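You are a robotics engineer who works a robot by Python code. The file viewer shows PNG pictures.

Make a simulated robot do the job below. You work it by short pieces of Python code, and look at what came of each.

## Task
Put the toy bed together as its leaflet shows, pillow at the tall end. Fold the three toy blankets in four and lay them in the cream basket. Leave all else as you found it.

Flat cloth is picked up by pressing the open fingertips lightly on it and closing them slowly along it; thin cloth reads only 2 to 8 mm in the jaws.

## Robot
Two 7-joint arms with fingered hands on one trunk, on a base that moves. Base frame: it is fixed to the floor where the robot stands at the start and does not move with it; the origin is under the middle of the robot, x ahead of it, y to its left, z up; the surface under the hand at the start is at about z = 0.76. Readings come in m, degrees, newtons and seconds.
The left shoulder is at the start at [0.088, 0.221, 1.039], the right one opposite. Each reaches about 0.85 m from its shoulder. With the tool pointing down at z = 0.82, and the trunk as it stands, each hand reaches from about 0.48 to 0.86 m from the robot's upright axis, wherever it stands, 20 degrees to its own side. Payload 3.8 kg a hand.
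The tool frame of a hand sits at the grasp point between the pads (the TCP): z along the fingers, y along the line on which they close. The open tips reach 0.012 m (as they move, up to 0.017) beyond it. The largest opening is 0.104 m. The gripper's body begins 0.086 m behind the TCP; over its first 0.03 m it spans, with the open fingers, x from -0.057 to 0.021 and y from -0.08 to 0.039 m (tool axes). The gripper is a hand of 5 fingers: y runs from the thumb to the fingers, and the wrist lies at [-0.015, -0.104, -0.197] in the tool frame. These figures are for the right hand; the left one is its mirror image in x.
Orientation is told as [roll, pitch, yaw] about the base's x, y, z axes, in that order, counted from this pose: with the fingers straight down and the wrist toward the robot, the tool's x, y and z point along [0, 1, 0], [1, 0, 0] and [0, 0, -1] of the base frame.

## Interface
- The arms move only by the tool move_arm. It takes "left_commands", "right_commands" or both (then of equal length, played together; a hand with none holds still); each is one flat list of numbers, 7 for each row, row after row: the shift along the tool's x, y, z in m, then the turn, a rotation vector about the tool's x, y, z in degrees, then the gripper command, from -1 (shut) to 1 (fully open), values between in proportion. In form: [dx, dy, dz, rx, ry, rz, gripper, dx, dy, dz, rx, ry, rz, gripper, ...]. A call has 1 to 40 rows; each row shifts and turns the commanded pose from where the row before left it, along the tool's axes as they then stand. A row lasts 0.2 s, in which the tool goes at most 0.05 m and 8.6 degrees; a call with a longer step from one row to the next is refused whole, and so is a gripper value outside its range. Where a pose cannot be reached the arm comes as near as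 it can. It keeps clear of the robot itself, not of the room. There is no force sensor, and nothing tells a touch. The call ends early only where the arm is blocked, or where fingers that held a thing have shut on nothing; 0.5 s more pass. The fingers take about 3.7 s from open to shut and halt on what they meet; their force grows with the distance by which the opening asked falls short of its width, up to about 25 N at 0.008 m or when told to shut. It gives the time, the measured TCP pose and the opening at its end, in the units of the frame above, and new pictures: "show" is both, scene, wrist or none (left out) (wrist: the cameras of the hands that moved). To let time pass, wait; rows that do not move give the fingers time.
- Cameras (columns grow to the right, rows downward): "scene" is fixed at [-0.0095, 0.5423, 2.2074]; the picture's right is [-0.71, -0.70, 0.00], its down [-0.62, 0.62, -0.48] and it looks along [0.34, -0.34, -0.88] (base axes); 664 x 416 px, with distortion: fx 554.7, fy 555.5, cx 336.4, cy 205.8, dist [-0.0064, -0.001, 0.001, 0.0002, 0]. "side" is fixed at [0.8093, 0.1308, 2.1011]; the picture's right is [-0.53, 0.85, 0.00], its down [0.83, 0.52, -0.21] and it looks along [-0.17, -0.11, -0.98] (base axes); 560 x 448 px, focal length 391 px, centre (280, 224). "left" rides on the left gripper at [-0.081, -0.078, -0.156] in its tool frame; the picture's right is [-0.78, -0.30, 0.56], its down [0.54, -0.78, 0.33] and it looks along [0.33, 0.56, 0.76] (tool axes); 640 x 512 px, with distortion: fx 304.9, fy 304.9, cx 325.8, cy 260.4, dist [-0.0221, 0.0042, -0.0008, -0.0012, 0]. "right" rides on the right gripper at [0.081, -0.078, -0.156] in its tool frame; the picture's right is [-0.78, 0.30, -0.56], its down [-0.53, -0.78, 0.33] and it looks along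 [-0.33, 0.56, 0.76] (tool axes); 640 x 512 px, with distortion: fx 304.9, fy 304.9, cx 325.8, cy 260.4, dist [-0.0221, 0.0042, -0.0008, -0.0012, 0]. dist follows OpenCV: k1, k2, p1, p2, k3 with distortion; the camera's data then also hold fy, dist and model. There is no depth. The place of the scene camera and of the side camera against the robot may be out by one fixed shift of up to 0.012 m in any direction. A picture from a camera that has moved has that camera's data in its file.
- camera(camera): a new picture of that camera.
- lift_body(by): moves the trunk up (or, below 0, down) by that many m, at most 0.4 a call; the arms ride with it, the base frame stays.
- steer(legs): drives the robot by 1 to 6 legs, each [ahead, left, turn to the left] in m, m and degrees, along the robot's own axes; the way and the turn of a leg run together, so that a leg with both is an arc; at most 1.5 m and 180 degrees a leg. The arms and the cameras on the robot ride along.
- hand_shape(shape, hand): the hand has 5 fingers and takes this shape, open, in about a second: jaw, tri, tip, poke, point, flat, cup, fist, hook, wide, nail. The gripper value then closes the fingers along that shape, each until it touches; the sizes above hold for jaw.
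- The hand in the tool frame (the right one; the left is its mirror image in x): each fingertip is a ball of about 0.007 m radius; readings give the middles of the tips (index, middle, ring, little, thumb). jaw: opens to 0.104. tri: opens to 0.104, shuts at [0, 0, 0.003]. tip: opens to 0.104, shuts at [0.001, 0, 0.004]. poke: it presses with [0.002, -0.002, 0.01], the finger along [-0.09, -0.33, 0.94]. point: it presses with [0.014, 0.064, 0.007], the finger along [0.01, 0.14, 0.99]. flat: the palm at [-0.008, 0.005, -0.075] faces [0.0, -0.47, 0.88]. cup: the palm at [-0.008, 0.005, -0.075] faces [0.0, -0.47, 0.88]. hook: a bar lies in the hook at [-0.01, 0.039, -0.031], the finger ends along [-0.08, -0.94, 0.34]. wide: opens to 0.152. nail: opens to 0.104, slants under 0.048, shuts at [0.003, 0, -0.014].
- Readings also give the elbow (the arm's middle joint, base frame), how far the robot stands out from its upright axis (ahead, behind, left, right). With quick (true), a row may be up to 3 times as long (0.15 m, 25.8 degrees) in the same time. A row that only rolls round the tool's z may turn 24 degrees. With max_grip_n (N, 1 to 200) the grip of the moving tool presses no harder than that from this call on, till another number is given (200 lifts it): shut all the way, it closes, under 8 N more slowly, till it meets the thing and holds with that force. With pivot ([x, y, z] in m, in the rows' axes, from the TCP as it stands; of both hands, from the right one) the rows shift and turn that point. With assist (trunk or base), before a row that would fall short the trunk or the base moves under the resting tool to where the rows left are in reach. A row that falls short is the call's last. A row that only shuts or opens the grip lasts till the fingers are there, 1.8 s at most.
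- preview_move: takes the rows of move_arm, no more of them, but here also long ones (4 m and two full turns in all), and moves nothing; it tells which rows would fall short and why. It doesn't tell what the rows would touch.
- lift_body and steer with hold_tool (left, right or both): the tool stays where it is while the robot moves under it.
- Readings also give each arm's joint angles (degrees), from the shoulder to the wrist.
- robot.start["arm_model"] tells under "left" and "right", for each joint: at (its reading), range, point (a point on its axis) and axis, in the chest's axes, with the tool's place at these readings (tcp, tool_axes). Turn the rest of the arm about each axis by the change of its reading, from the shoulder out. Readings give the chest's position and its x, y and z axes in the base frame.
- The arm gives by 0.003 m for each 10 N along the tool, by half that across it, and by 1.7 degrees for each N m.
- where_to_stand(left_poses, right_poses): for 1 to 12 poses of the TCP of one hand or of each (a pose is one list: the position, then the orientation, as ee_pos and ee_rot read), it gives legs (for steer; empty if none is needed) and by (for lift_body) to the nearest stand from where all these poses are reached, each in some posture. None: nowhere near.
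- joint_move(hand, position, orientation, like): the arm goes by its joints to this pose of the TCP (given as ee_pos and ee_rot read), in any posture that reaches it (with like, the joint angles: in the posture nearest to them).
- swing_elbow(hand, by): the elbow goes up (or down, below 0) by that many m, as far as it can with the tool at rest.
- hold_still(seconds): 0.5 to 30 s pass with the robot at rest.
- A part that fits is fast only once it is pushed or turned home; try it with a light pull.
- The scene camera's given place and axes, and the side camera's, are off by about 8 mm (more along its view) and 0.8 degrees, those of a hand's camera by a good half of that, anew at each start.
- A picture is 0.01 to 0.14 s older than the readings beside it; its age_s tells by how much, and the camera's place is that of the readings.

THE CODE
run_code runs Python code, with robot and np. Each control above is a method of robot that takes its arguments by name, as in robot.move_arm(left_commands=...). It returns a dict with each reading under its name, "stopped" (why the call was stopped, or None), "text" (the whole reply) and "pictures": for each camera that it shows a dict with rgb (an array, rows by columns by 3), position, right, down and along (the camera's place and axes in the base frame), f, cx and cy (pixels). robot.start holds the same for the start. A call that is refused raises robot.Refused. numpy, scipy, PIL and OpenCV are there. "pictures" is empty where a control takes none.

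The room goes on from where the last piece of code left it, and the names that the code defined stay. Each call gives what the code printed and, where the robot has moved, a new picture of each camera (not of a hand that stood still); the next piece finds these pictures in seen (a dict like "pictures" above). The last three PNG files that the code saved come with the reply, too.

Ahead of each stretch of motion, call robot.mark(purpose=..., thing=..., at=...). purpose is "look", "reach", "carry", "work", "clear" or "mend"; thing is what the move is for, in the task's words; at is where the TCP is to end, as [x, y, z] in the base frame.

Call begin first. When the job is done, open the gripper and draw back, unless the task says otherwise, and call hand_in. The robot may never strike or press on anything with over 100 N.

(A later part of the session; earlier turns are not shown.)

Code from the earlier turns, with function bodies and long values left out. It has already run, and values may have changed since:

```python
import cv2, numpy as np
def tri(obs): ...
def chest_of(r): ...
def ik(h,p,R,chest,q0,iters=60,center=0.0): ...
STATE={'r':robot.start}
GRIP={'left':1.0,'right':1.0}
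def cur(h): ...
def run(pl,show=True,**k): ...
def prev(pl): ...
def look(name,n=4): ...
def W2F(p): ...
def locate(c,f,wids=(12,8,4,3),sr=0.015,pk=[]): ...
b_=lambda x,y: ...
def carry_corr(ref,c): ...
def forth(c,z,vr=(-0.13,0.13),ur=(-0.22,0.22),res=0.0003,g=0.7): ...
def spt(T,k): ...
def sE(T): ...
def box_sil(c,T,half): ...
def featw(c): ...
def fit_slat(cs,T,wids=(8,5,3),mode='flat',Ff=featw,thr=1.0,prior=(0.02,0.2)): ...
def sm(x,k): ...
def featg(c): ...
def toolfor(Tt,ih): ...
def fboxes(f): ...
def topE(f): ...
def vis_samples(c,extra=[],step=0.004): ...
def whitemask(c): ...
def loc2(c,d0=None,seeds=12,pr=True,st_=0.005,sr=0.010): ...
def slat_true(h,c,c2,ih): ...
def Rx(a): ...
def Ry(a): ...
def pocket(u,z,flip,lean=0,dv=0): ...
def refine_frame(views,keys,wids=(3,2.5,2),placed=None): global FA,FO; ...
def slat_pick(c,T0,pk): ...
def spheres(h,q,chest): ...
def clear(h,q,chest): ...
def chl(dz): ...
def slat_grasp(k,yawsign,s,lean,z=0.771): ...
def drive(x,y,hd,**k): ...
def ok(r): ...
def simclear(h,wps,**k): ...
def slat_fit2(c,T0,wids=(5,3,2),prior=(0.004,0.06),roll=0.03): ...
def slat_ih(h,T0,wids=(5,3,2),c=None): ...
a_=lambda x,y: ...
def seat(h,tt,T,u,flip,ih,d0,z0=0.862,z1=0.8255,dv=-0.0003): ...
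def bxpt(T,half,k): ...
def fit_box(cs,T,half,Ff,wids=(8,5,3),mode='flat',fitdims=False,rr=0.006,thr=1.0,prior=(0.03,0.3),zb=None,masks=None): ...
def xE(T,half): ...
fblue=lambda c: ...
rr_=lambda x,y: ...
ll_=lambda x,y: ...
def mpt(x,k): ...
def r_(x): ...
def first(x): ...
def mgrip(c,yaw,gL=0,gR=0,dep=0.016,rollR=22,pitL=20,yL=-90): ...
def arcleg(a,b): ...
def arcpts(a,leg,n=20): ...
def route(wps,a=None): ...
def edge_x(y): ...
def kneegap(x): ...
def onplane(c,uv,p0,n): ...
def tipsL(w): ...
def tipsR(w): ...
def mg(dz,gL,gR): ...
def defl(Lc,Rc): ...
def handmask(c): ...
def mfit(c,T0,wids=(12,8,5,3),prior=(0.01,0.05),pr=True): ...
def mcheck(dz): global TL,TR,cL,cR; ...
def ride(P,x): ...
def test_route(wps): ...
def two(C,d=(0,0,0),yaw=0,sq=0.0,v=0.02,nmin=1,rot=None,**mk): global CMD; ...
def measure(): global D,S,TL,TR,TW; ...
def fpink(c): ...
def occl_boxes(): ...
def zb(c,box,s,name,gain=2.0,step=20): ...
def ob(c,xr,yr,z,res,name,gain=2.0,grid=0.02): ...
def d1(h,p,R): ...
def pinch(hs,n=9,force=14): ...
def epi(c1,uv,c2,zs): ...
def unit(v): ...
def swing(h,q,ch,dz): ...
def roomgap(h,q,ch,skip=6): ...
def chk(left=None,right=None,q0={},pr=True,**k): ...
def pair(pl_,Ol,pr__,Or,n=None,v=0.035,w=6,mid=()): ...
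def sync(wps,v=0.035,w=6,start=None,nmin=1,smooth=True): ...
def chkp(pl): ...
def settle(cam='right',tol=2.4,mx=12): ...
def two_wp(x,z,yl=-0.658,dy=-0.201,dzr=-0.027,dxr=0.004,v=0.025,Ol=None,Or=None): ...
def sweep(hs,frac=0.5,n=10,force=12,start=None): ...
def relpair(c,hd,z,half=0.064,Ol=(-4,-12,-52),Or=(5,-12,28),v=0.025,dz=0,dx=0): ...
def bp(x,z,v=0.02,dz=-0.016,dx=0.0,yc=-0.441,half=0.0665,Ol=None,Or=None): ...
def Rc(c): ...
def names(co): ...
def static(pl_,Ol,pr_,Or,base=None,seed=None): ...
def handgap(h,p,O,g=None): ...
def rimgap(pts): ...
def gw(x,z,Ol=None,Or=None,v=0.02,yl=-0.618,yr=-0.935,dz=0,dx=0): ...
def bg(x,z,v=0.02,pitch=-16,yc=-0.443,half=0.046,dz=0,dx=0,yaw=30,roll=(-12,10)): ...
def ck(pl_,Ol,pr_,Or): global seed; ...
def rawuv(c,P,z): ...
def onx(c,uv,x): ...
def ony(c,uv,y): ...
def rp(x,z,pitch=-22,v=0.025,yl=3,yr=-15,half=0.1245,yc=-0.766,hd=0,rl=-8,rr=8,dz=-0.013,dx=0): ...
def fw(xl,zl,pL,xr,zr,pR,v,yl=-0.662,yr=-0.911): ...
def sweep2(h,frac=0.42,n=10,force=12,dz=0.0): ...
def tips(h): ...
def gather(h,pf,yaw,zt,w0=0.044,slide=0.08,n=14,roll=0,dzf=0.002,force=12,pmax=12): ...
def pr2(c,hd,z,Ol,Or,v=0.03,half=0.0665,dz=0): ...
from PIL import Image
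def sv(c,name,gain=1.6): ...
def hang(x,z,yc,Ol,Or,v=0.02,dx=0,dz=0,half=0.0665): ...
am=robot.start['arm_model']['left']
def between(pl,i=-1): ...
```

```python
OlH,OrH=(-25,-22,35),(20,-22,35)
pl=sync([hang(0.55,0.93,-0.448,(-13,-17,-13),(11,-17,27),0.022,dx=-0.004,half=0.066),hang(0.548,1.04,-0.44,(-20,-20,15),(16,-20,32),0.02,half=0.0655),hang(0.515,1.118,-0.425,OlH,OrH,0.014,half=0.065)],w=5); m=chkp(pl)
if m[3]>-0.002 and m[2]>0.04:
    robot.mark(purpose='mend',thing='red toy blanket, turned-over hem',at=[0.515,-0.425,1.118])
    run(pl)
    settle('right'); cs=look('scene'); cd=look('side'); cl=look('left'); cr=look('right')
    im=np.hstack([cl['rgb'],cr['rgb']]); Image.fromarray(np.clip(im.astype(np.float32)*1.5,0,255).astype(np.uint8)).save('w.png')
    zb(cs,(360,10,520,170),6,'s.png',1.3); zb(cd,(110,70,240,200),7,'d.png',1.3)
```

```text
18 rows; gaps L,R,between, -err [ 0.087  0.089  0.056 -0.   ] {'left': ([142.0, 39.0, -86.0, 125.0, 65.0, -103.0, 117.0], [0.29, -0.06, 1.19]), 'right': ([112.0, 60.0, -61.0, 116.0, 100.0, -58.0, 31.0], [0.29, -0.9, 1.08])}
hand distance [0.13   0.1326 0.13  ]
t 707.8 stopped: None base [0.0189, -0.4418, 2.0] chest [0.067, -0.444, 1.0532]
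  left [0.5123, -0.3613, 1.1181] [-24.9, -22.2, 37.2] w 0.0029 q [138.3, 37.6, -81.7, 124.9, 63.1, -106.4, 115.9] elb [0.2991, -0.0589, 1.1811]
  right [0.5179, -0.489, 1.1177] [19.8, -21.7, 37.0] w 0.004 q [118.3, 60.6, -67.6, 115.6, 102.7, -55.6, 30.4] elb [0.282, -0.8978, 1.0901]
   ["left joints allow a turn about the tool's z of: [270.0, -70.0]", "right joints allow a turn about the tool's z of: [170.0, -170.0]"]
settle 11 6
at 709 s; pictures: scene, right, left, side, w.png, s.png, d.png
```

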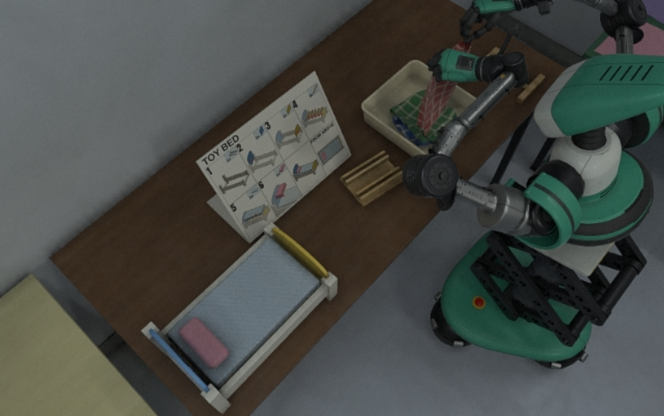

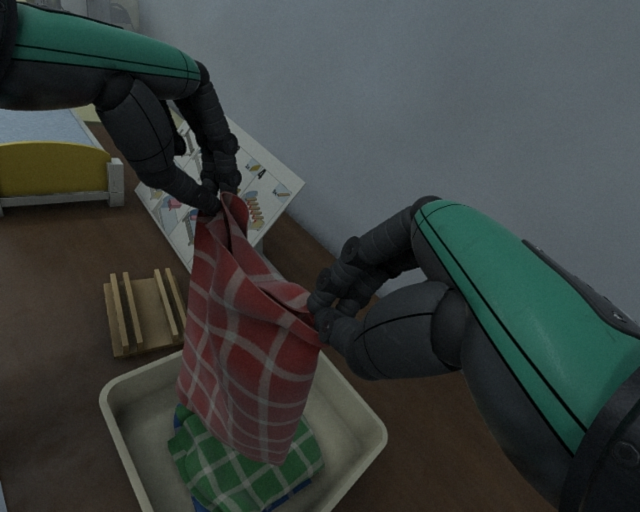

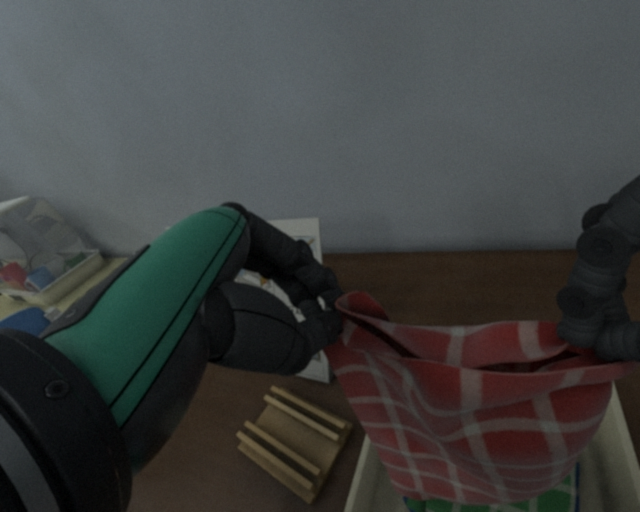

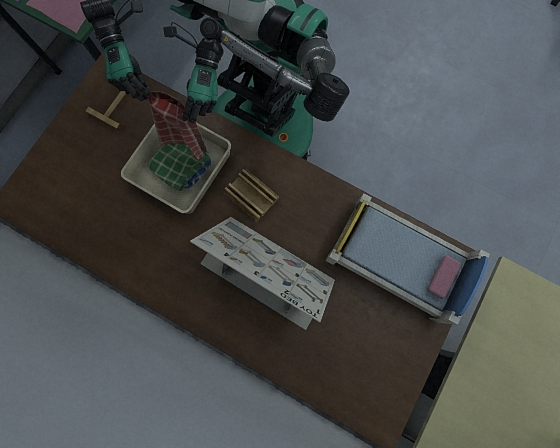

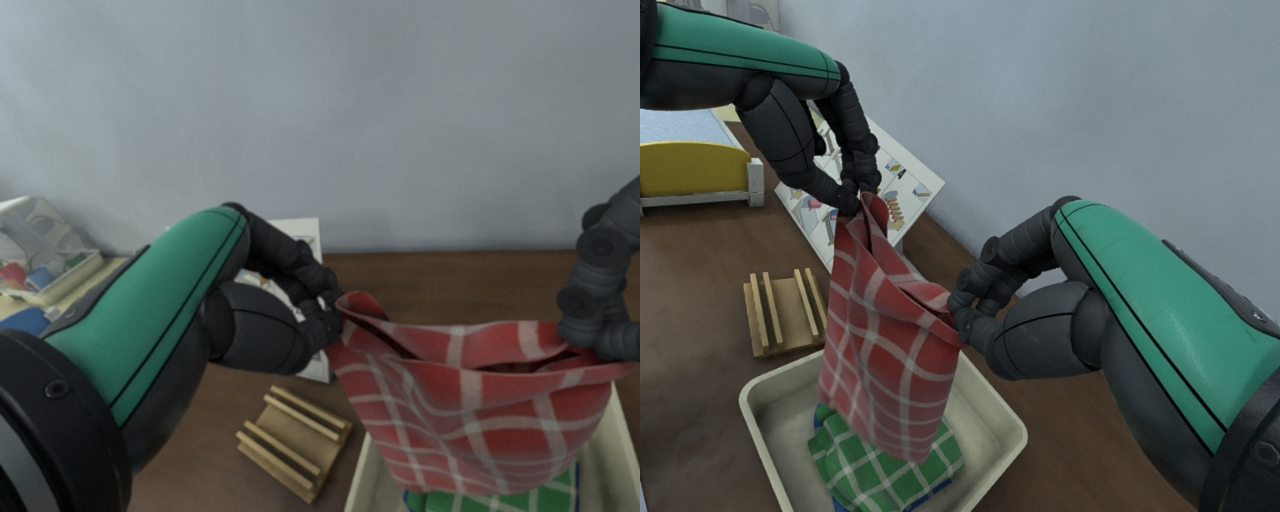

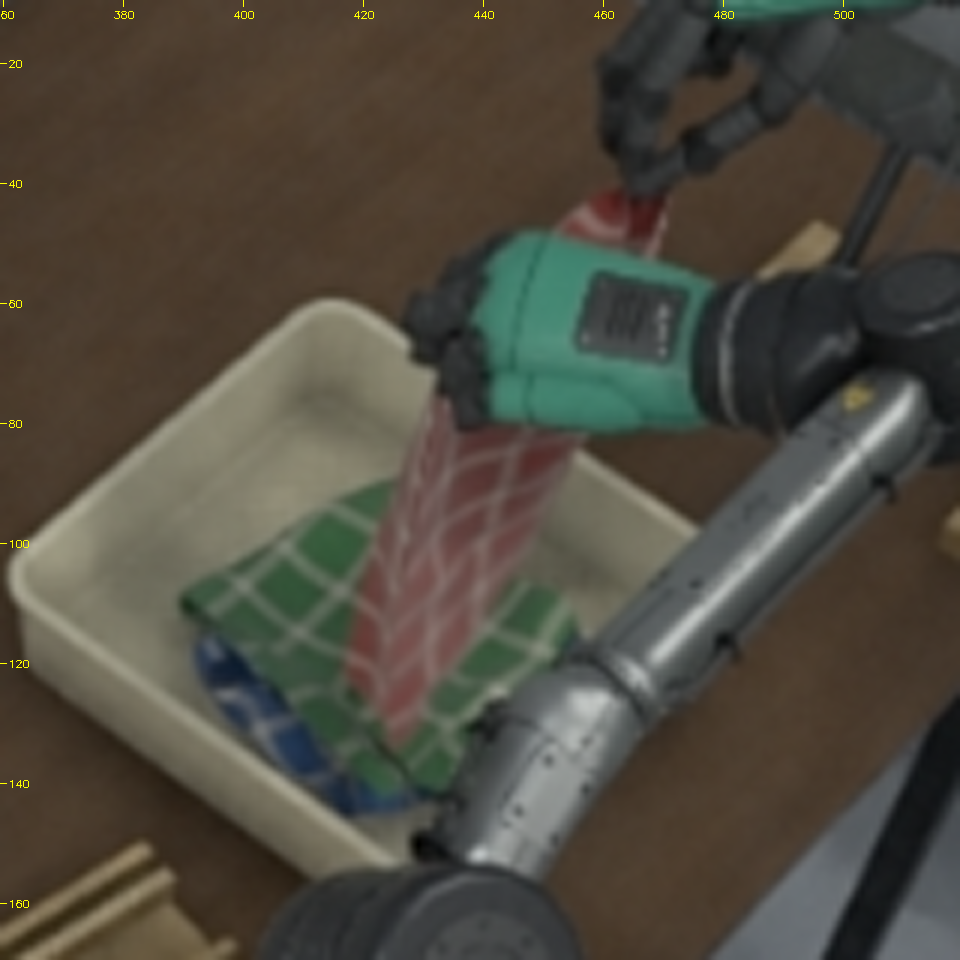

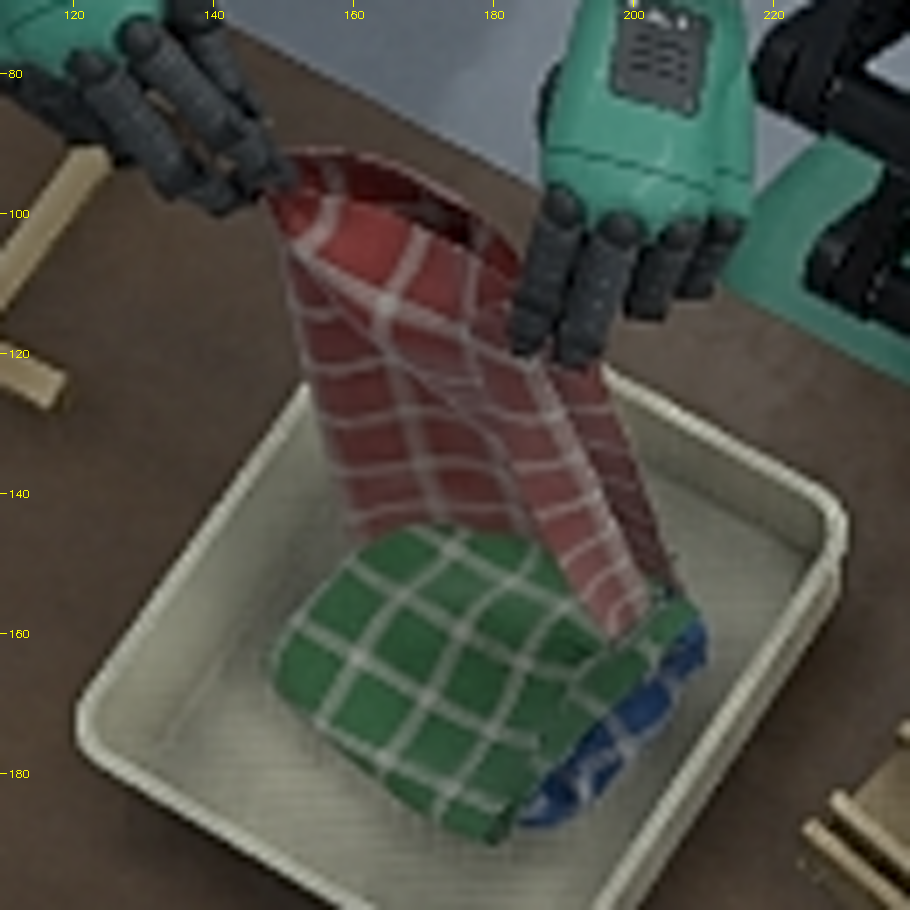

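```python
cs=look('scene',10); cd=look('side',12); cl=look('left'); cr=look('right')
zb(cd,(170,105,220,175),14,'d.png',1.6,step=5); zb(cr,(165,160,335,340),6,'r.png',1.9,step=10); zb(cl,(290,260,460,420),6,'l.png',1.9,step=10)
```

```text
at 710 s; pictures: d.png, r.png, l.png
```

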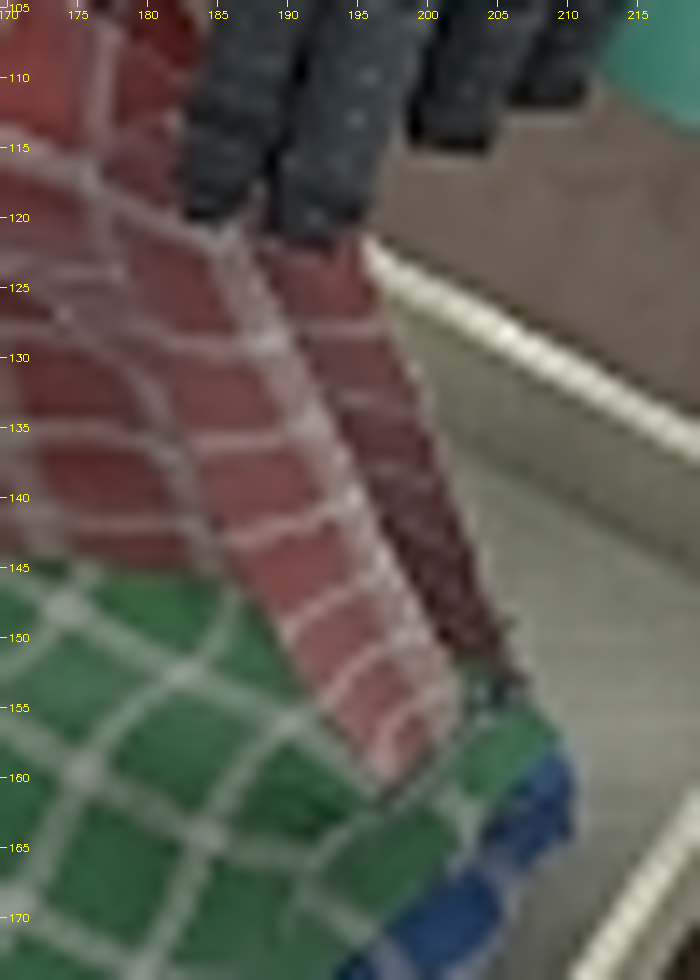

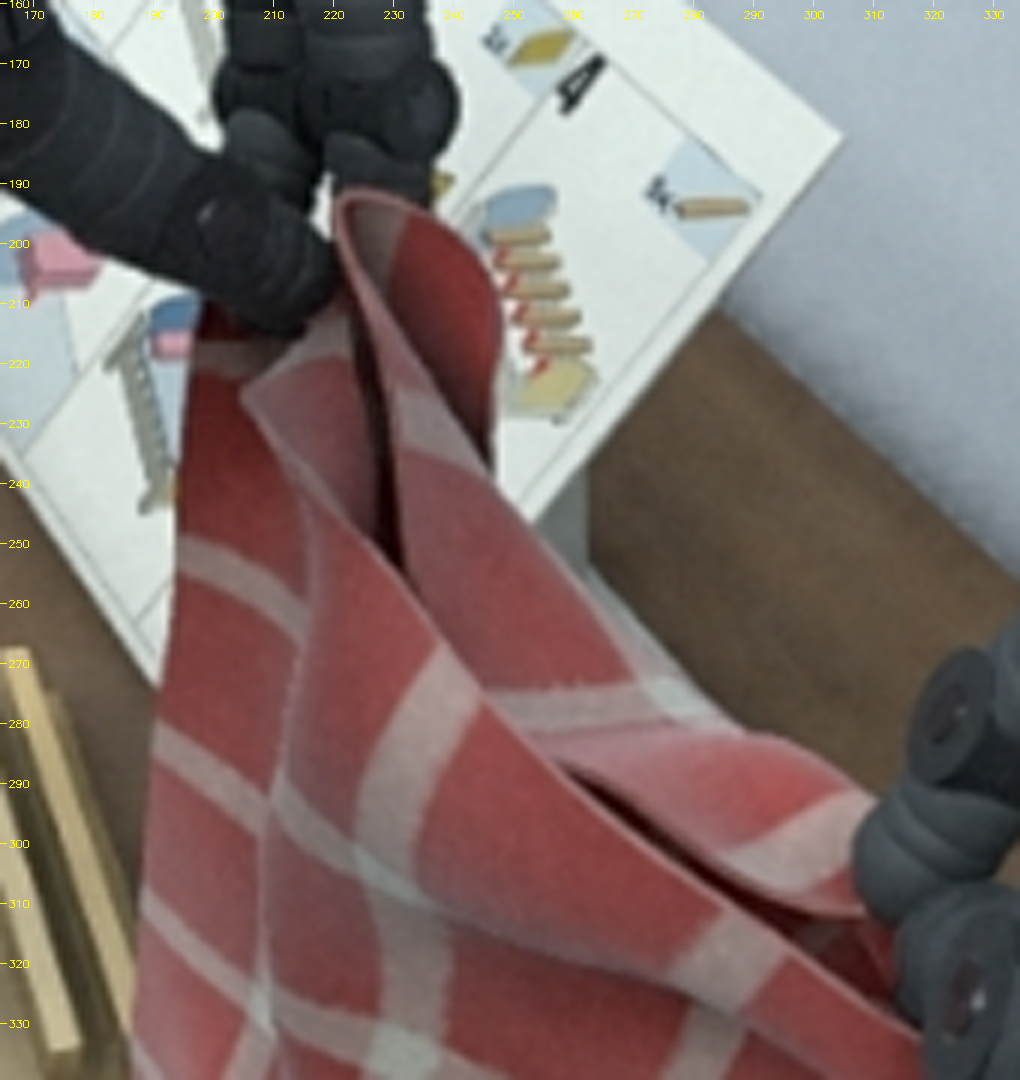

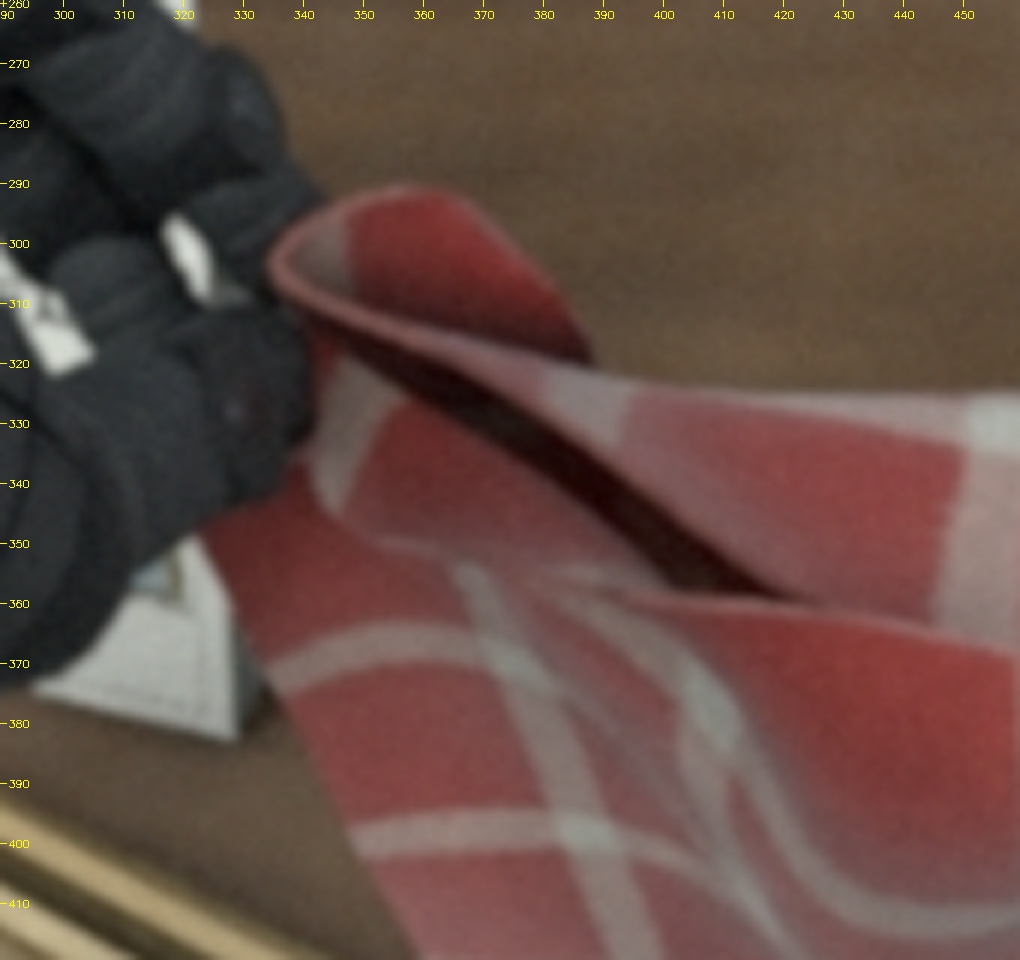

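```python
zb(cs,(405,70,460,145),13,'s.png',1.6,step=5); print(tips('left'))
```

```text
([[-0.0078, 0.0076, 0.004], [0.0095, 0.0048, 0.0025], [0.0004, -0.0036, 0.0014]], [[0.5233, -0.3639, 1.1207], [0.5132, -0.3512, 1.1141], [0.5102, -0.3632, 1.1154]])
at 710 s; pictures: s.png
```

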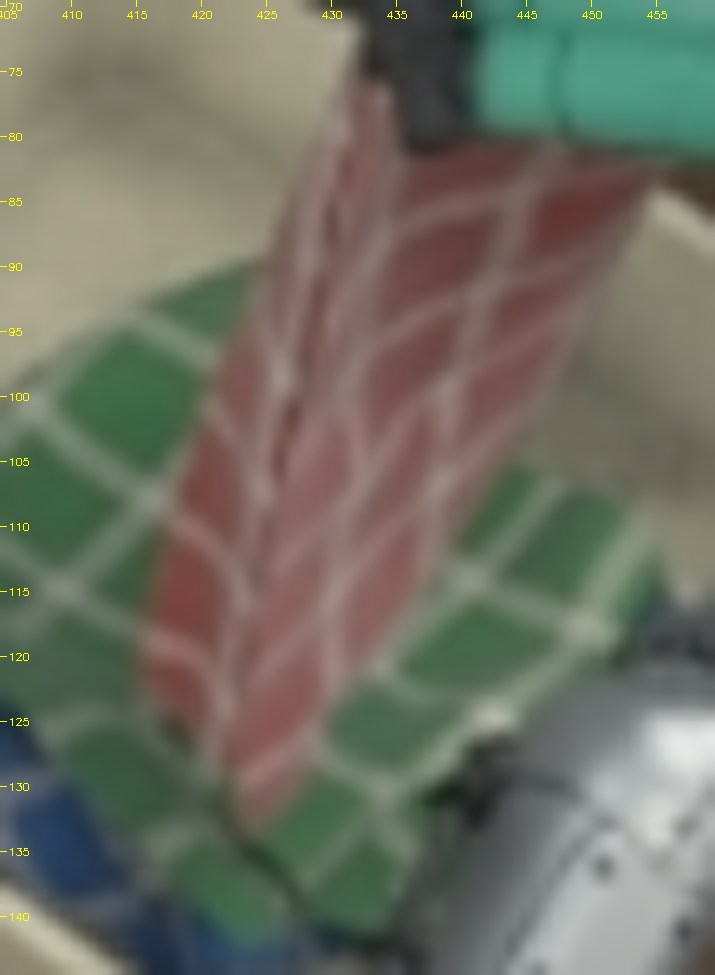

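```python
print('hem corner',tri([(cs,(415.5,124.3)),(cd,(197,161.5))]))
print('crease',tri([(cs,(421.5,129)),(cd,(202.5,154))]))
print('near corner',tri([(cs,(424,133.5)),(cd,(207,153.5)),(cr,(178,392))]))
print('right corner',tri([(cr,(283,465)),(cd,(161,146))]))
zb(cr,(150,330,350,512),5,'r.png',1.9,step=10)
ob(cd,(0.44,0.72),(-0.58,-0.30),0.805,0.00035,'o.png',1.5); ob(cs,(0.44,0.72),(-0.58,-0.30),0.805,0.00035,'o2.png',1.5)
```

```text
hem corner (array([ 0.54958741, -0.37188187,  0.82815656]), [[0.3, -0.2], [0.2, 0.3]])
crease (array([ 0.52018684, -0.36548047,  0.83970743]), [[0.8, -0.5], [0.4, 0.7]])
near corner (array([ 0.50537766, -0.35928759,  0.83170657]), [[0.2, 0.6], [0.3, -0.4], [2.9, -1.2]])
right corner (array([ 0.56899753, -0.50894625,  0.83145831]), [[0.9, 0.1], [0.3, -0.0]])
at 710 s; pictures: r.png, o.png, o2.png
```

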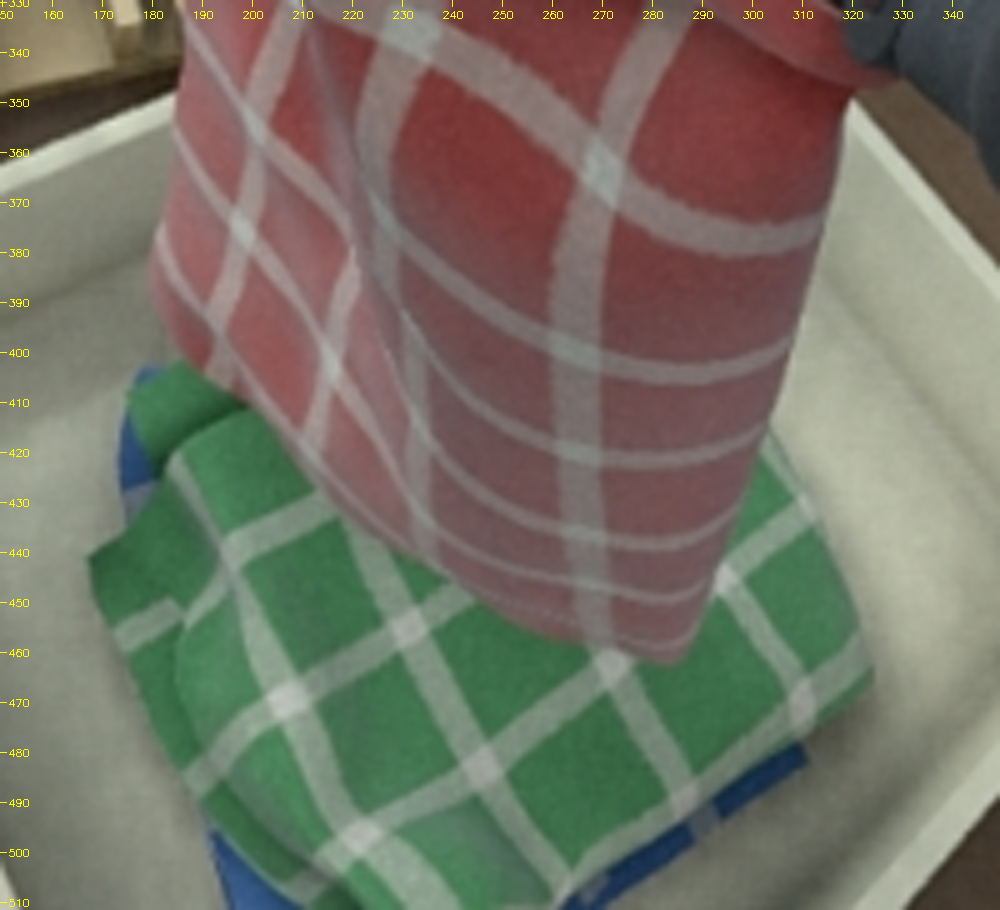

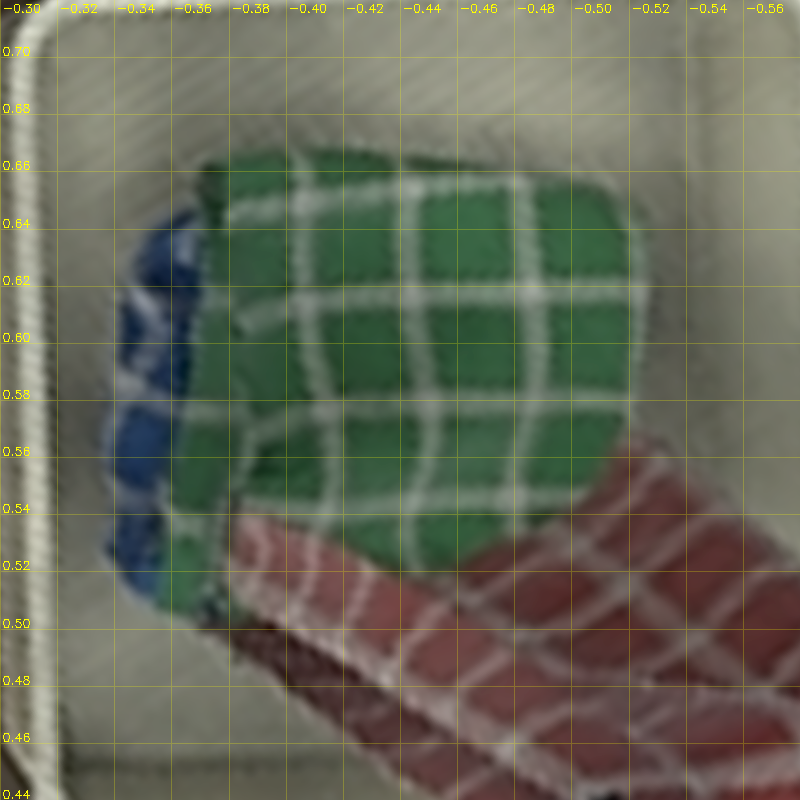

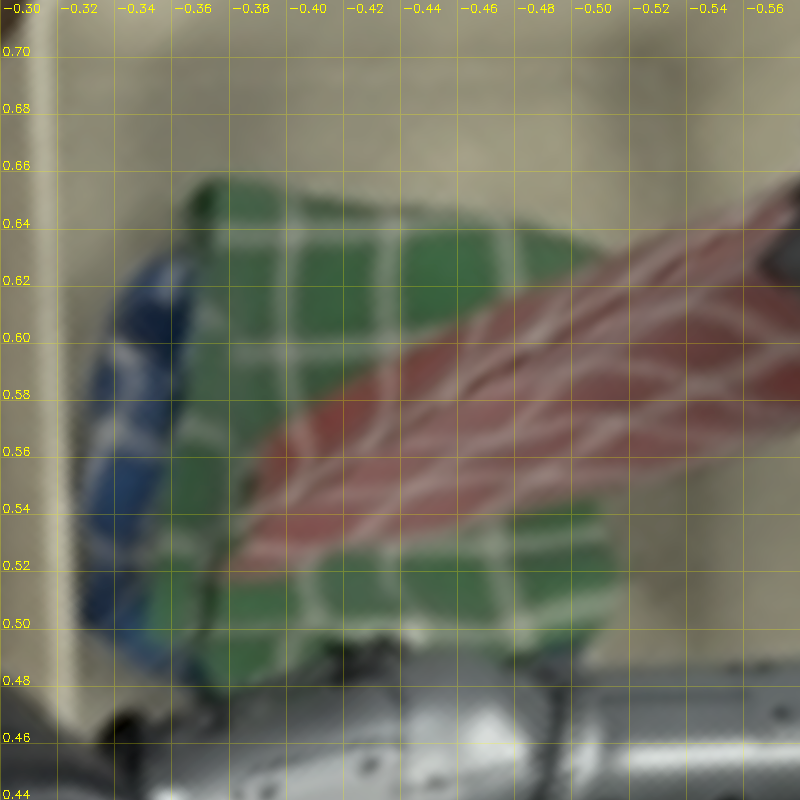

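```python
OlH,OrH=(-25,-22,35),(18,-22,32)
wps=[hang(0.492,1.090,-0.424,OlH,OrH,0.008,dx=0.018,dz=-0.008,half=0.0652),hang(0.505,1.079,-0.447,OlH,OrH,0.009,dx=0.018,dz=-0.008,half=0.0652),hang(0.548,1.060,-0.457,(-24,-21,33),(16,-21,30),0.014,dx=0.012,dz=-0.004,half=0.0655),hang(0.595,1.03,-0.456,(-22,-20,28),(15,-20,29),0.016,dx=0.006,half=0.066)]
pl=sync(wps,w=4); m=chkp(pl); prev(pl); print([float(a) for a in between(pl)])
```

```text
17 rows; gaps L,R,between, -err [ 0.262  0.176  0.041 -0.   ] {'left': ([132.0, 34.0, -96.0, 116.0, 53.0, -88.0, 115.0], [0.33, -0.08, 1.16]), 'right': ([106.0, 60.0, -69.0, 112.0, 87.0, -52.0, 29.0], [0.29, -0.9, 1.05])}
hand distance [0.1278 0.1321 0.1321]
17 rows: ['every row is in reach']
[0.052, 0.052, 0.053, 0.053, 0.053, 0.053, 0.052, 0.052, 0.052, 0.052, 0.05, 0.048, 0.045, 0.043, 0.042, 0.041, 0.041, 0.041]
at 710 s; pictures: scene, side
```

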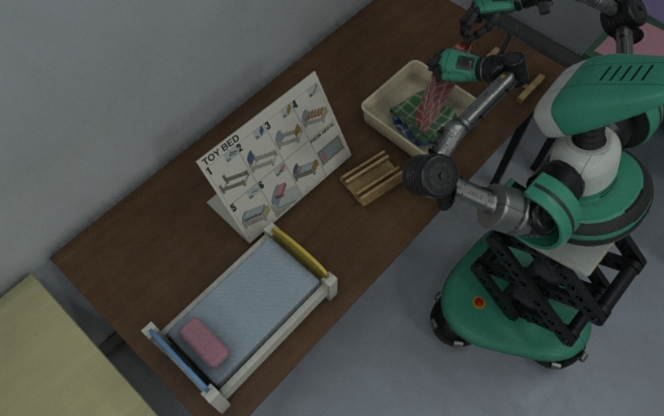

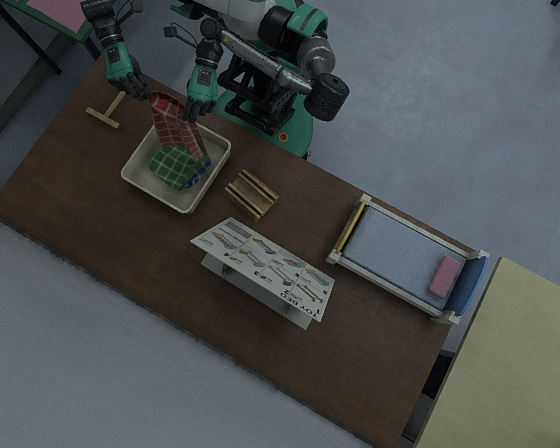

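```python
wps=[hang(0.492,1.090,-0.424,OlH,OrH,0.008,dx=0.018,dz=-0.008,half=0.0642),hang(0.505,1.079,-0.447,OlH,OrH,0.009,dx=0.018,dz=-0.008,half=0.0642),hang(0.548,1.060,-0.457,(-25,-21,33),(17,-21,31),0.014,dx=0.012,dz=-0.004,half=0.0646),hang(0.595,1.03,-0.456,(-23,-20,28),(16,-20,30),0.016,dx=0.006,half=0.065)]
pl=sync(wps,w=4); m=chkp(pl)
def views(bs=(360,10,520,170),bd=(110,80,240,210)):
    global cs,cd,cl,cr
    settle('right'); cs=look('scene',8); cd=look('side',8); cl=look('left'); cr=look('right')
    im=np.hstack([cl['rgb'],cr['rgb']]); Image.fromarray(np.clip(im.astype(np.float32)*1.5,0,255).astype(np.uint8)).save('w.png')
    zb(cs,bs,6,'s.png',1.4,step=10); zb(cd,bd,7,'d.png',1.4,step=10)
if m[3]>-0.002 and m[2]>0.03:
    robot.mark(purpose='mend',thing='red toy blanket, turned-over hem',at=[0.595,-0.456,1.03])
    run(pl); views()
```

```text
17 rows; gaps L,R,between, -err [ 0.261  0.174  0.045 -0.   ] {'left': ([132.0, 34.0, -96.0, 117.0, 53.0, -88.0, 115.0], [0.33, -0.07, 1.15]), 'right': ([105.0, 60.0, -68.0, 111.0, 90.0, -52.0, 26.0], [0.29, -0.9, 1.05])}
hand distance [0.1278 0.1301 0.1301]
t 713.8 stopped: None base [0.0189, -0.4418, 2.0] chest [0.0668, -0.4439, 1.0535]
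  left [0.5965, -0.3911, 1.0299] [-23.2, -20.1, 30.1] w 0.0029 q [132.8, 33.9, -96.6, 116.6, 52.9, -87.3, 115.7] elb [0.324, -0.074, 1.158]
  right [0.594, -0.521, 1.0302] [16.2, -20.3, 32.0] w 0.004 q [110.2, 61.4, -74.2, 111.3, 91.7, -48.7, 26.4] elb [0.2861, -0.9, 1.0641]
   ["left joints allow a turn about the tool's z of: [80.0, -70.0]", "right joints allow a turn about the tool's z of: [180.0, -170.0]"]
settle 0 0
at 714 s; pictures: scene, right, left, side, w.png, s.png, d.png
```

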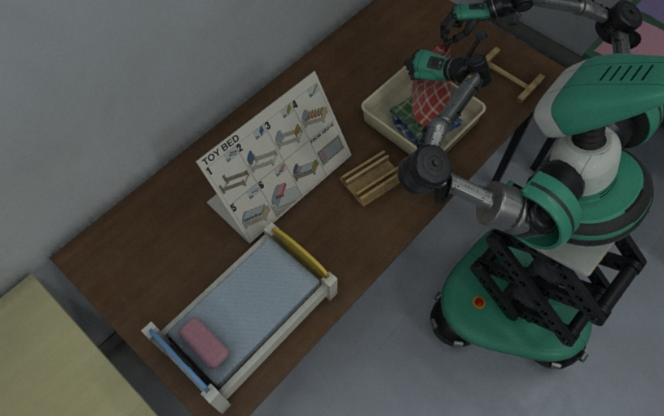

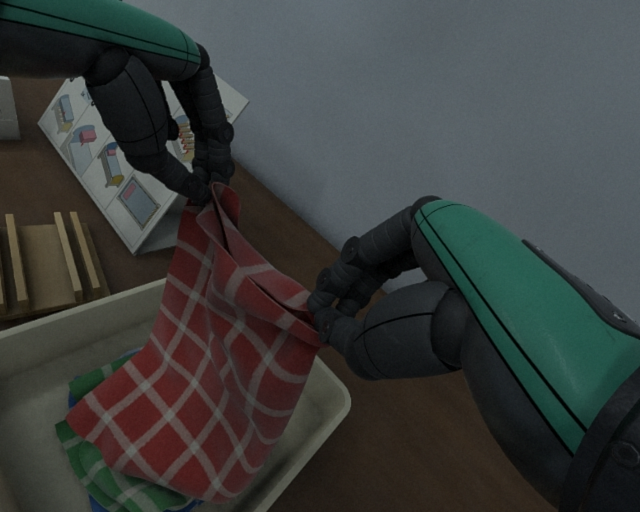

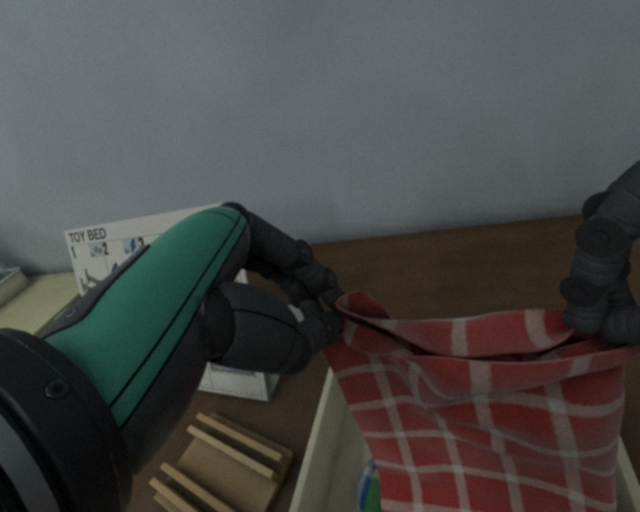

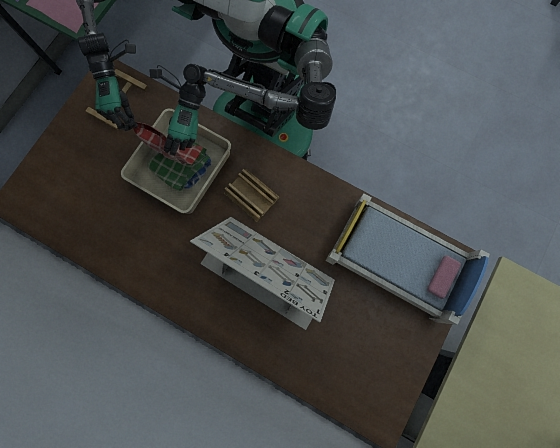

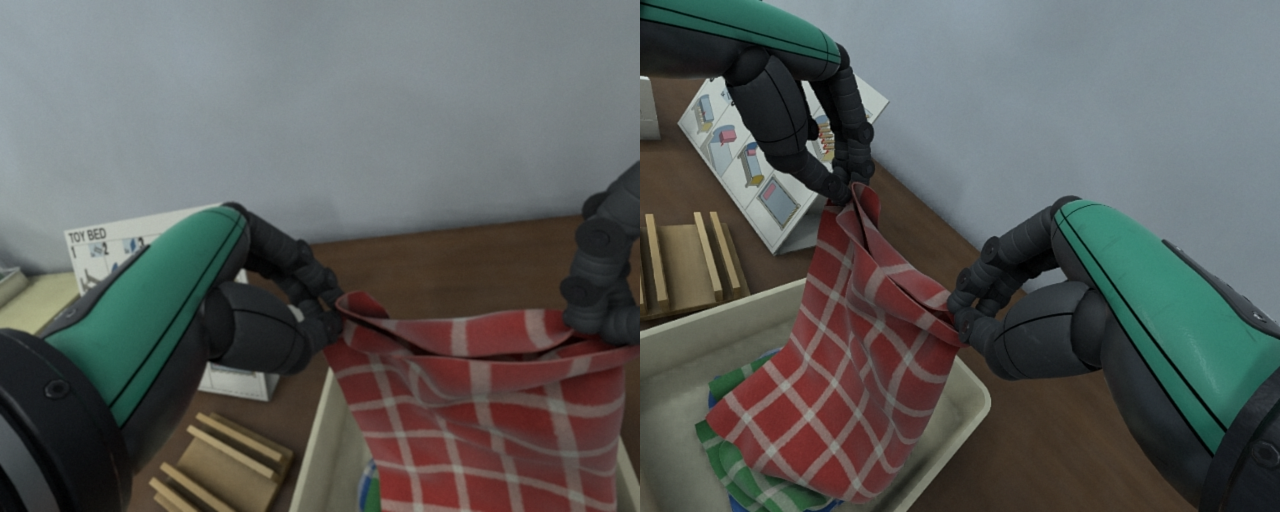

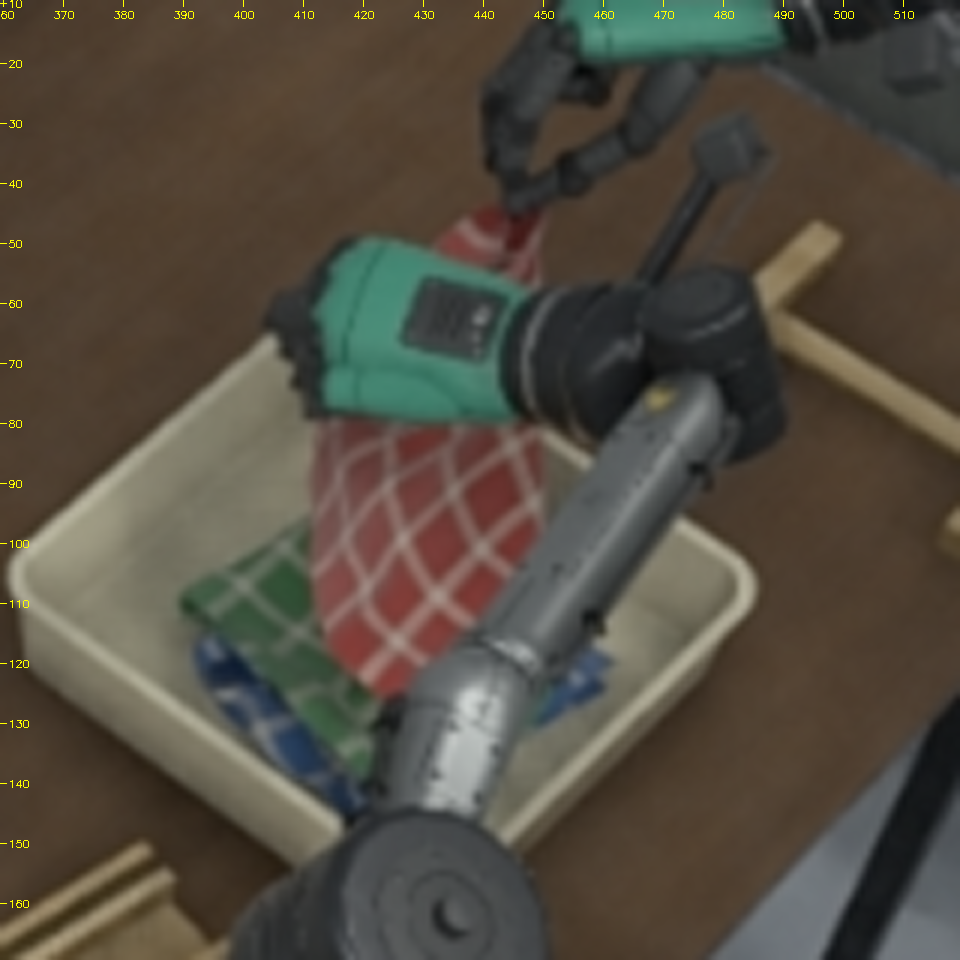

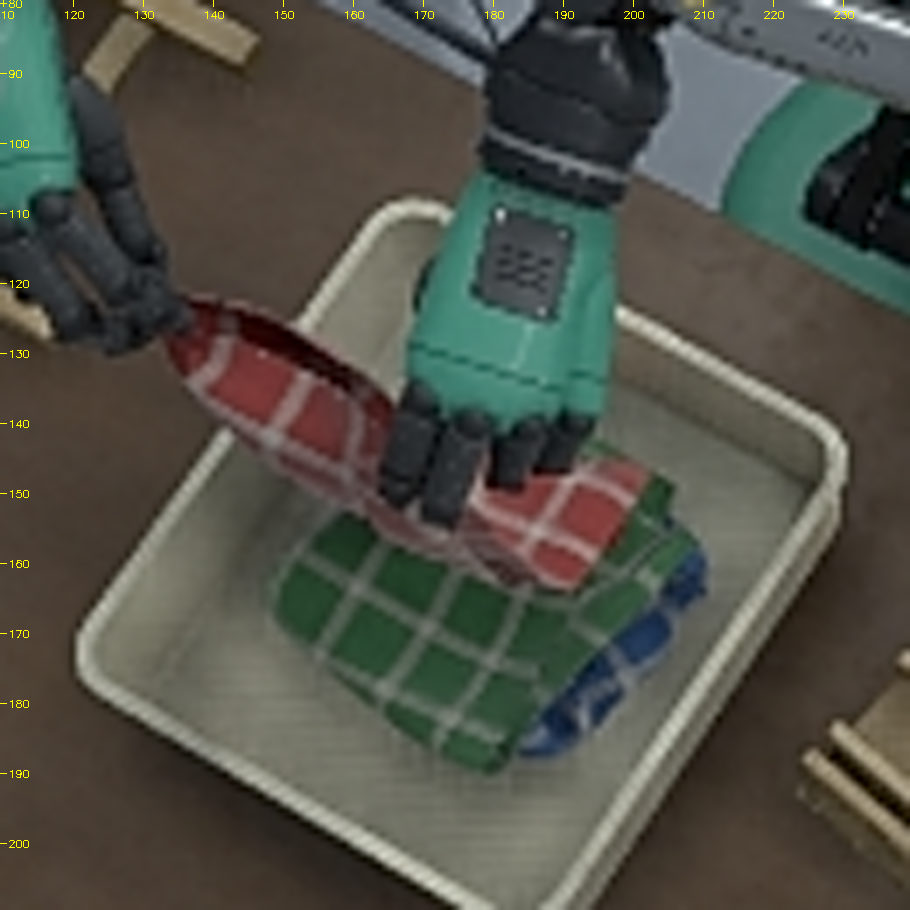

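```python
cd=look('side',20); cs=look('scene',20)
zb(cd,(150,135,215,175),15,'d.png',1.7,step=5); zb(cr,(50,290,250,512),5,'r.png',2.2,step=10); zb(cs,(400,75,450,135),15,'s.png',1.7,step=5)
```

```text
at 714 s; pictures: d.png, r.png, s.png
```

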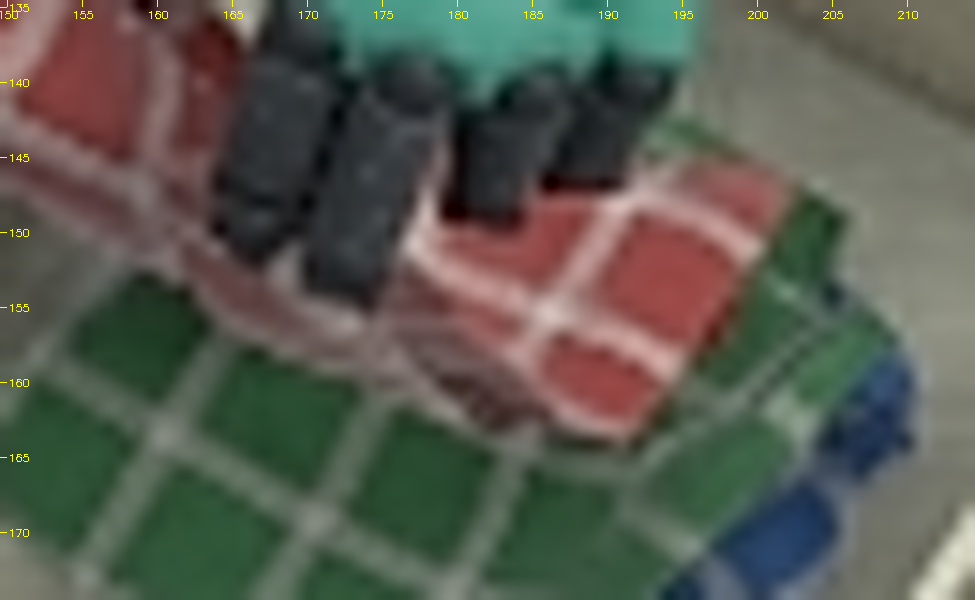

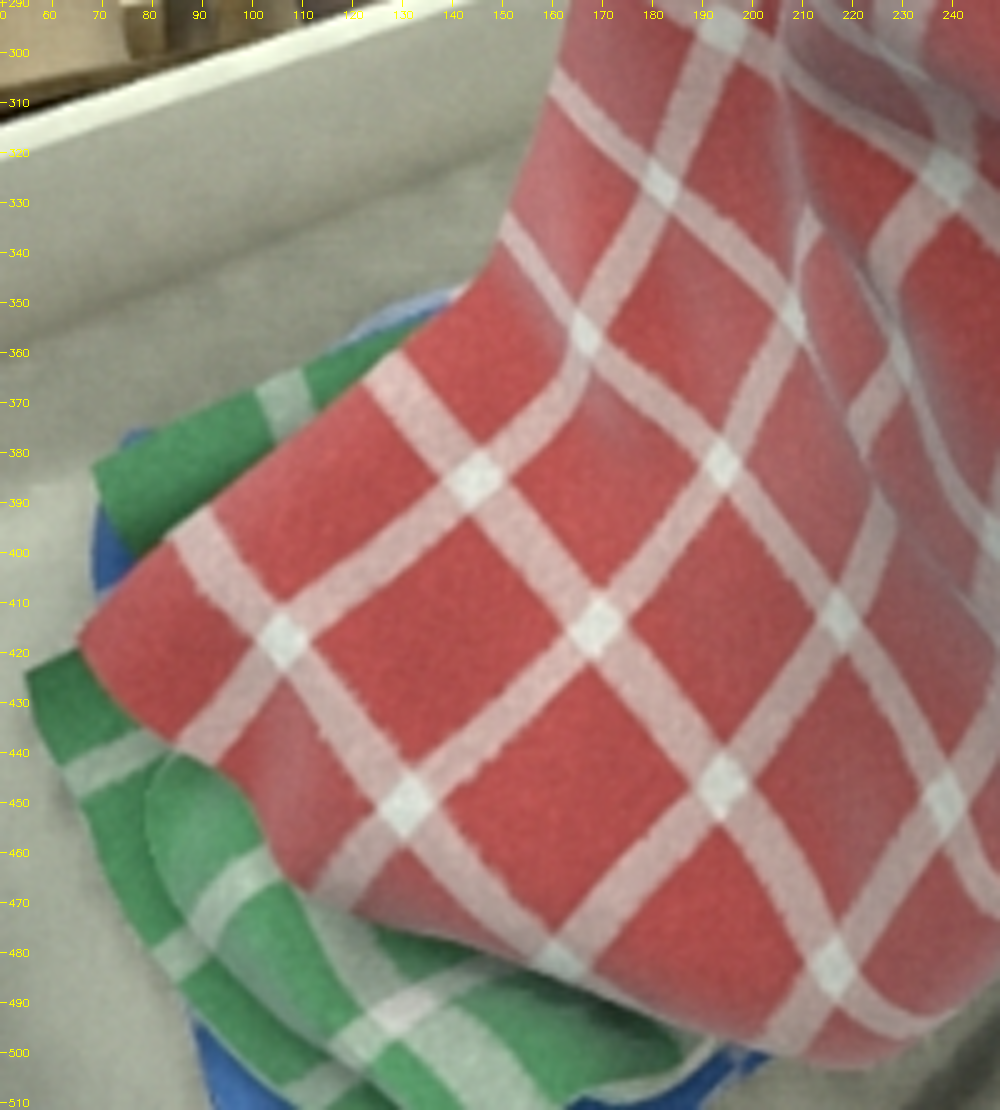

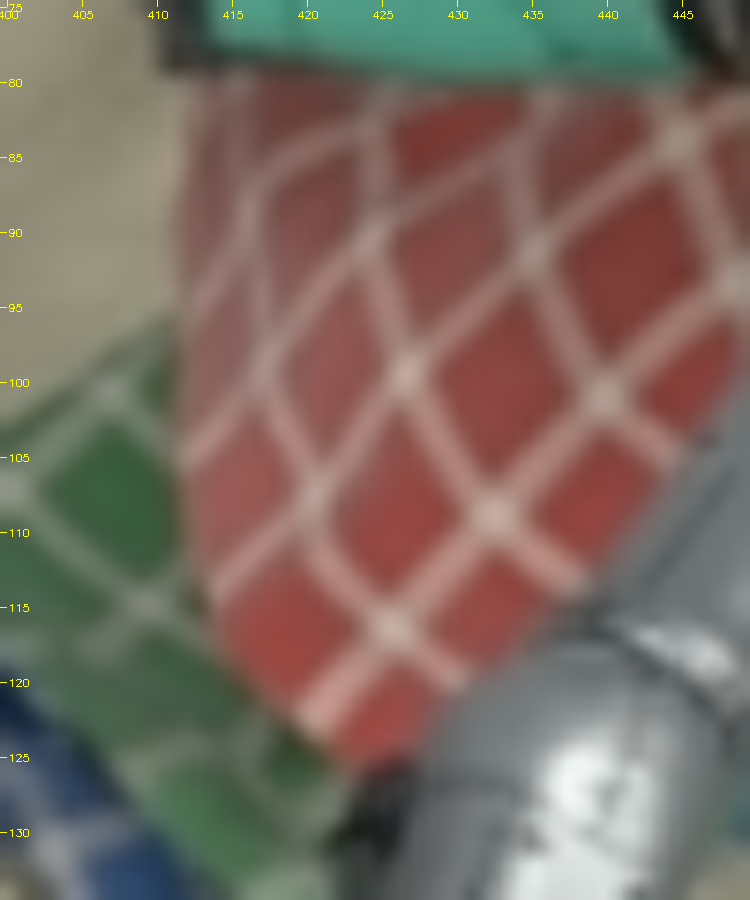

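```python
OlH,OrH=(-27,-21,40),(16,-21,32)
wps=[hang(0.555,1.085,-0.445,(-25,-21,35),OrH,0.016,dx=0.014,dz=-0.010,half=0.0645),hang(0.518,1.122,-0.420,OlH,OrH,0.010,dx=0.026,dz=-0.024,half=0.0622)]
pl=sync(wps,w=4); m=chkp(pl); prev(pl); print([float(a) for a in between(pl)])
if m[3]>-0.002 and m[2]>0.03:
    robot.mark(purpose='mend',thing='red toy blanket, turned-over hem',at=[0.518,-0.42,1.122])
    run(pl); settle('right',mx=20); views()
```

```text
13 rows; gaps L,R,between, -err [ 0.26   0.185  0.046 -0.   ] {'left': ([145.0, 37.0, -92.0, 123.0, 66.0, -101.0, 122.0], [0.29, -0.06, 1.2]), 'right': ([118.0, 57.0, -62.0, 117.0, 95.0, -63.0, 39.0], [0.3, -0.89, 1.1])}
hand distance [0.1293 0.1302 0.1293]
13 rows: ['every row is in reach']
[0.046, 0.046, 0.046, 0.046, 0.046, 0.046, 0.046, 0.046, 0.046, 0.046, 0.047, 0.047, 0.047, 0.048]
t 717.6 stopped: None base [0.0189, -0.4418, 2.0] chest [0.0676, -0.4437, 1.0518]
  left [0.5288, -0.3572, 1.1102] [-26.7, -21.0, 41.8] w 0.0029 q [141.8, 36.7, -87.8, 122.6, 64.0, -104.1, 120.8] elb [0.295, -0.0631, 1.1911]
  right [0.5073, -0.4813, 1.1336] [15.6, -20.8, 34.1] w 0.004 q [125.0, 57.9, -69.4, 117.0, 97.3, -60.6, 39.0] elb [0.2871, -0.8899, 1.1109]
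   ["left joints allow a turn about the tool's z of: [270.0, -60.0]", "right joints allow a turn about the tool's z of: [170.0, -170.0]"]
settle 0 0
settle 2 0
at 718 s; pictures: scene, right, left, side, w.png, s.png, d.png
```

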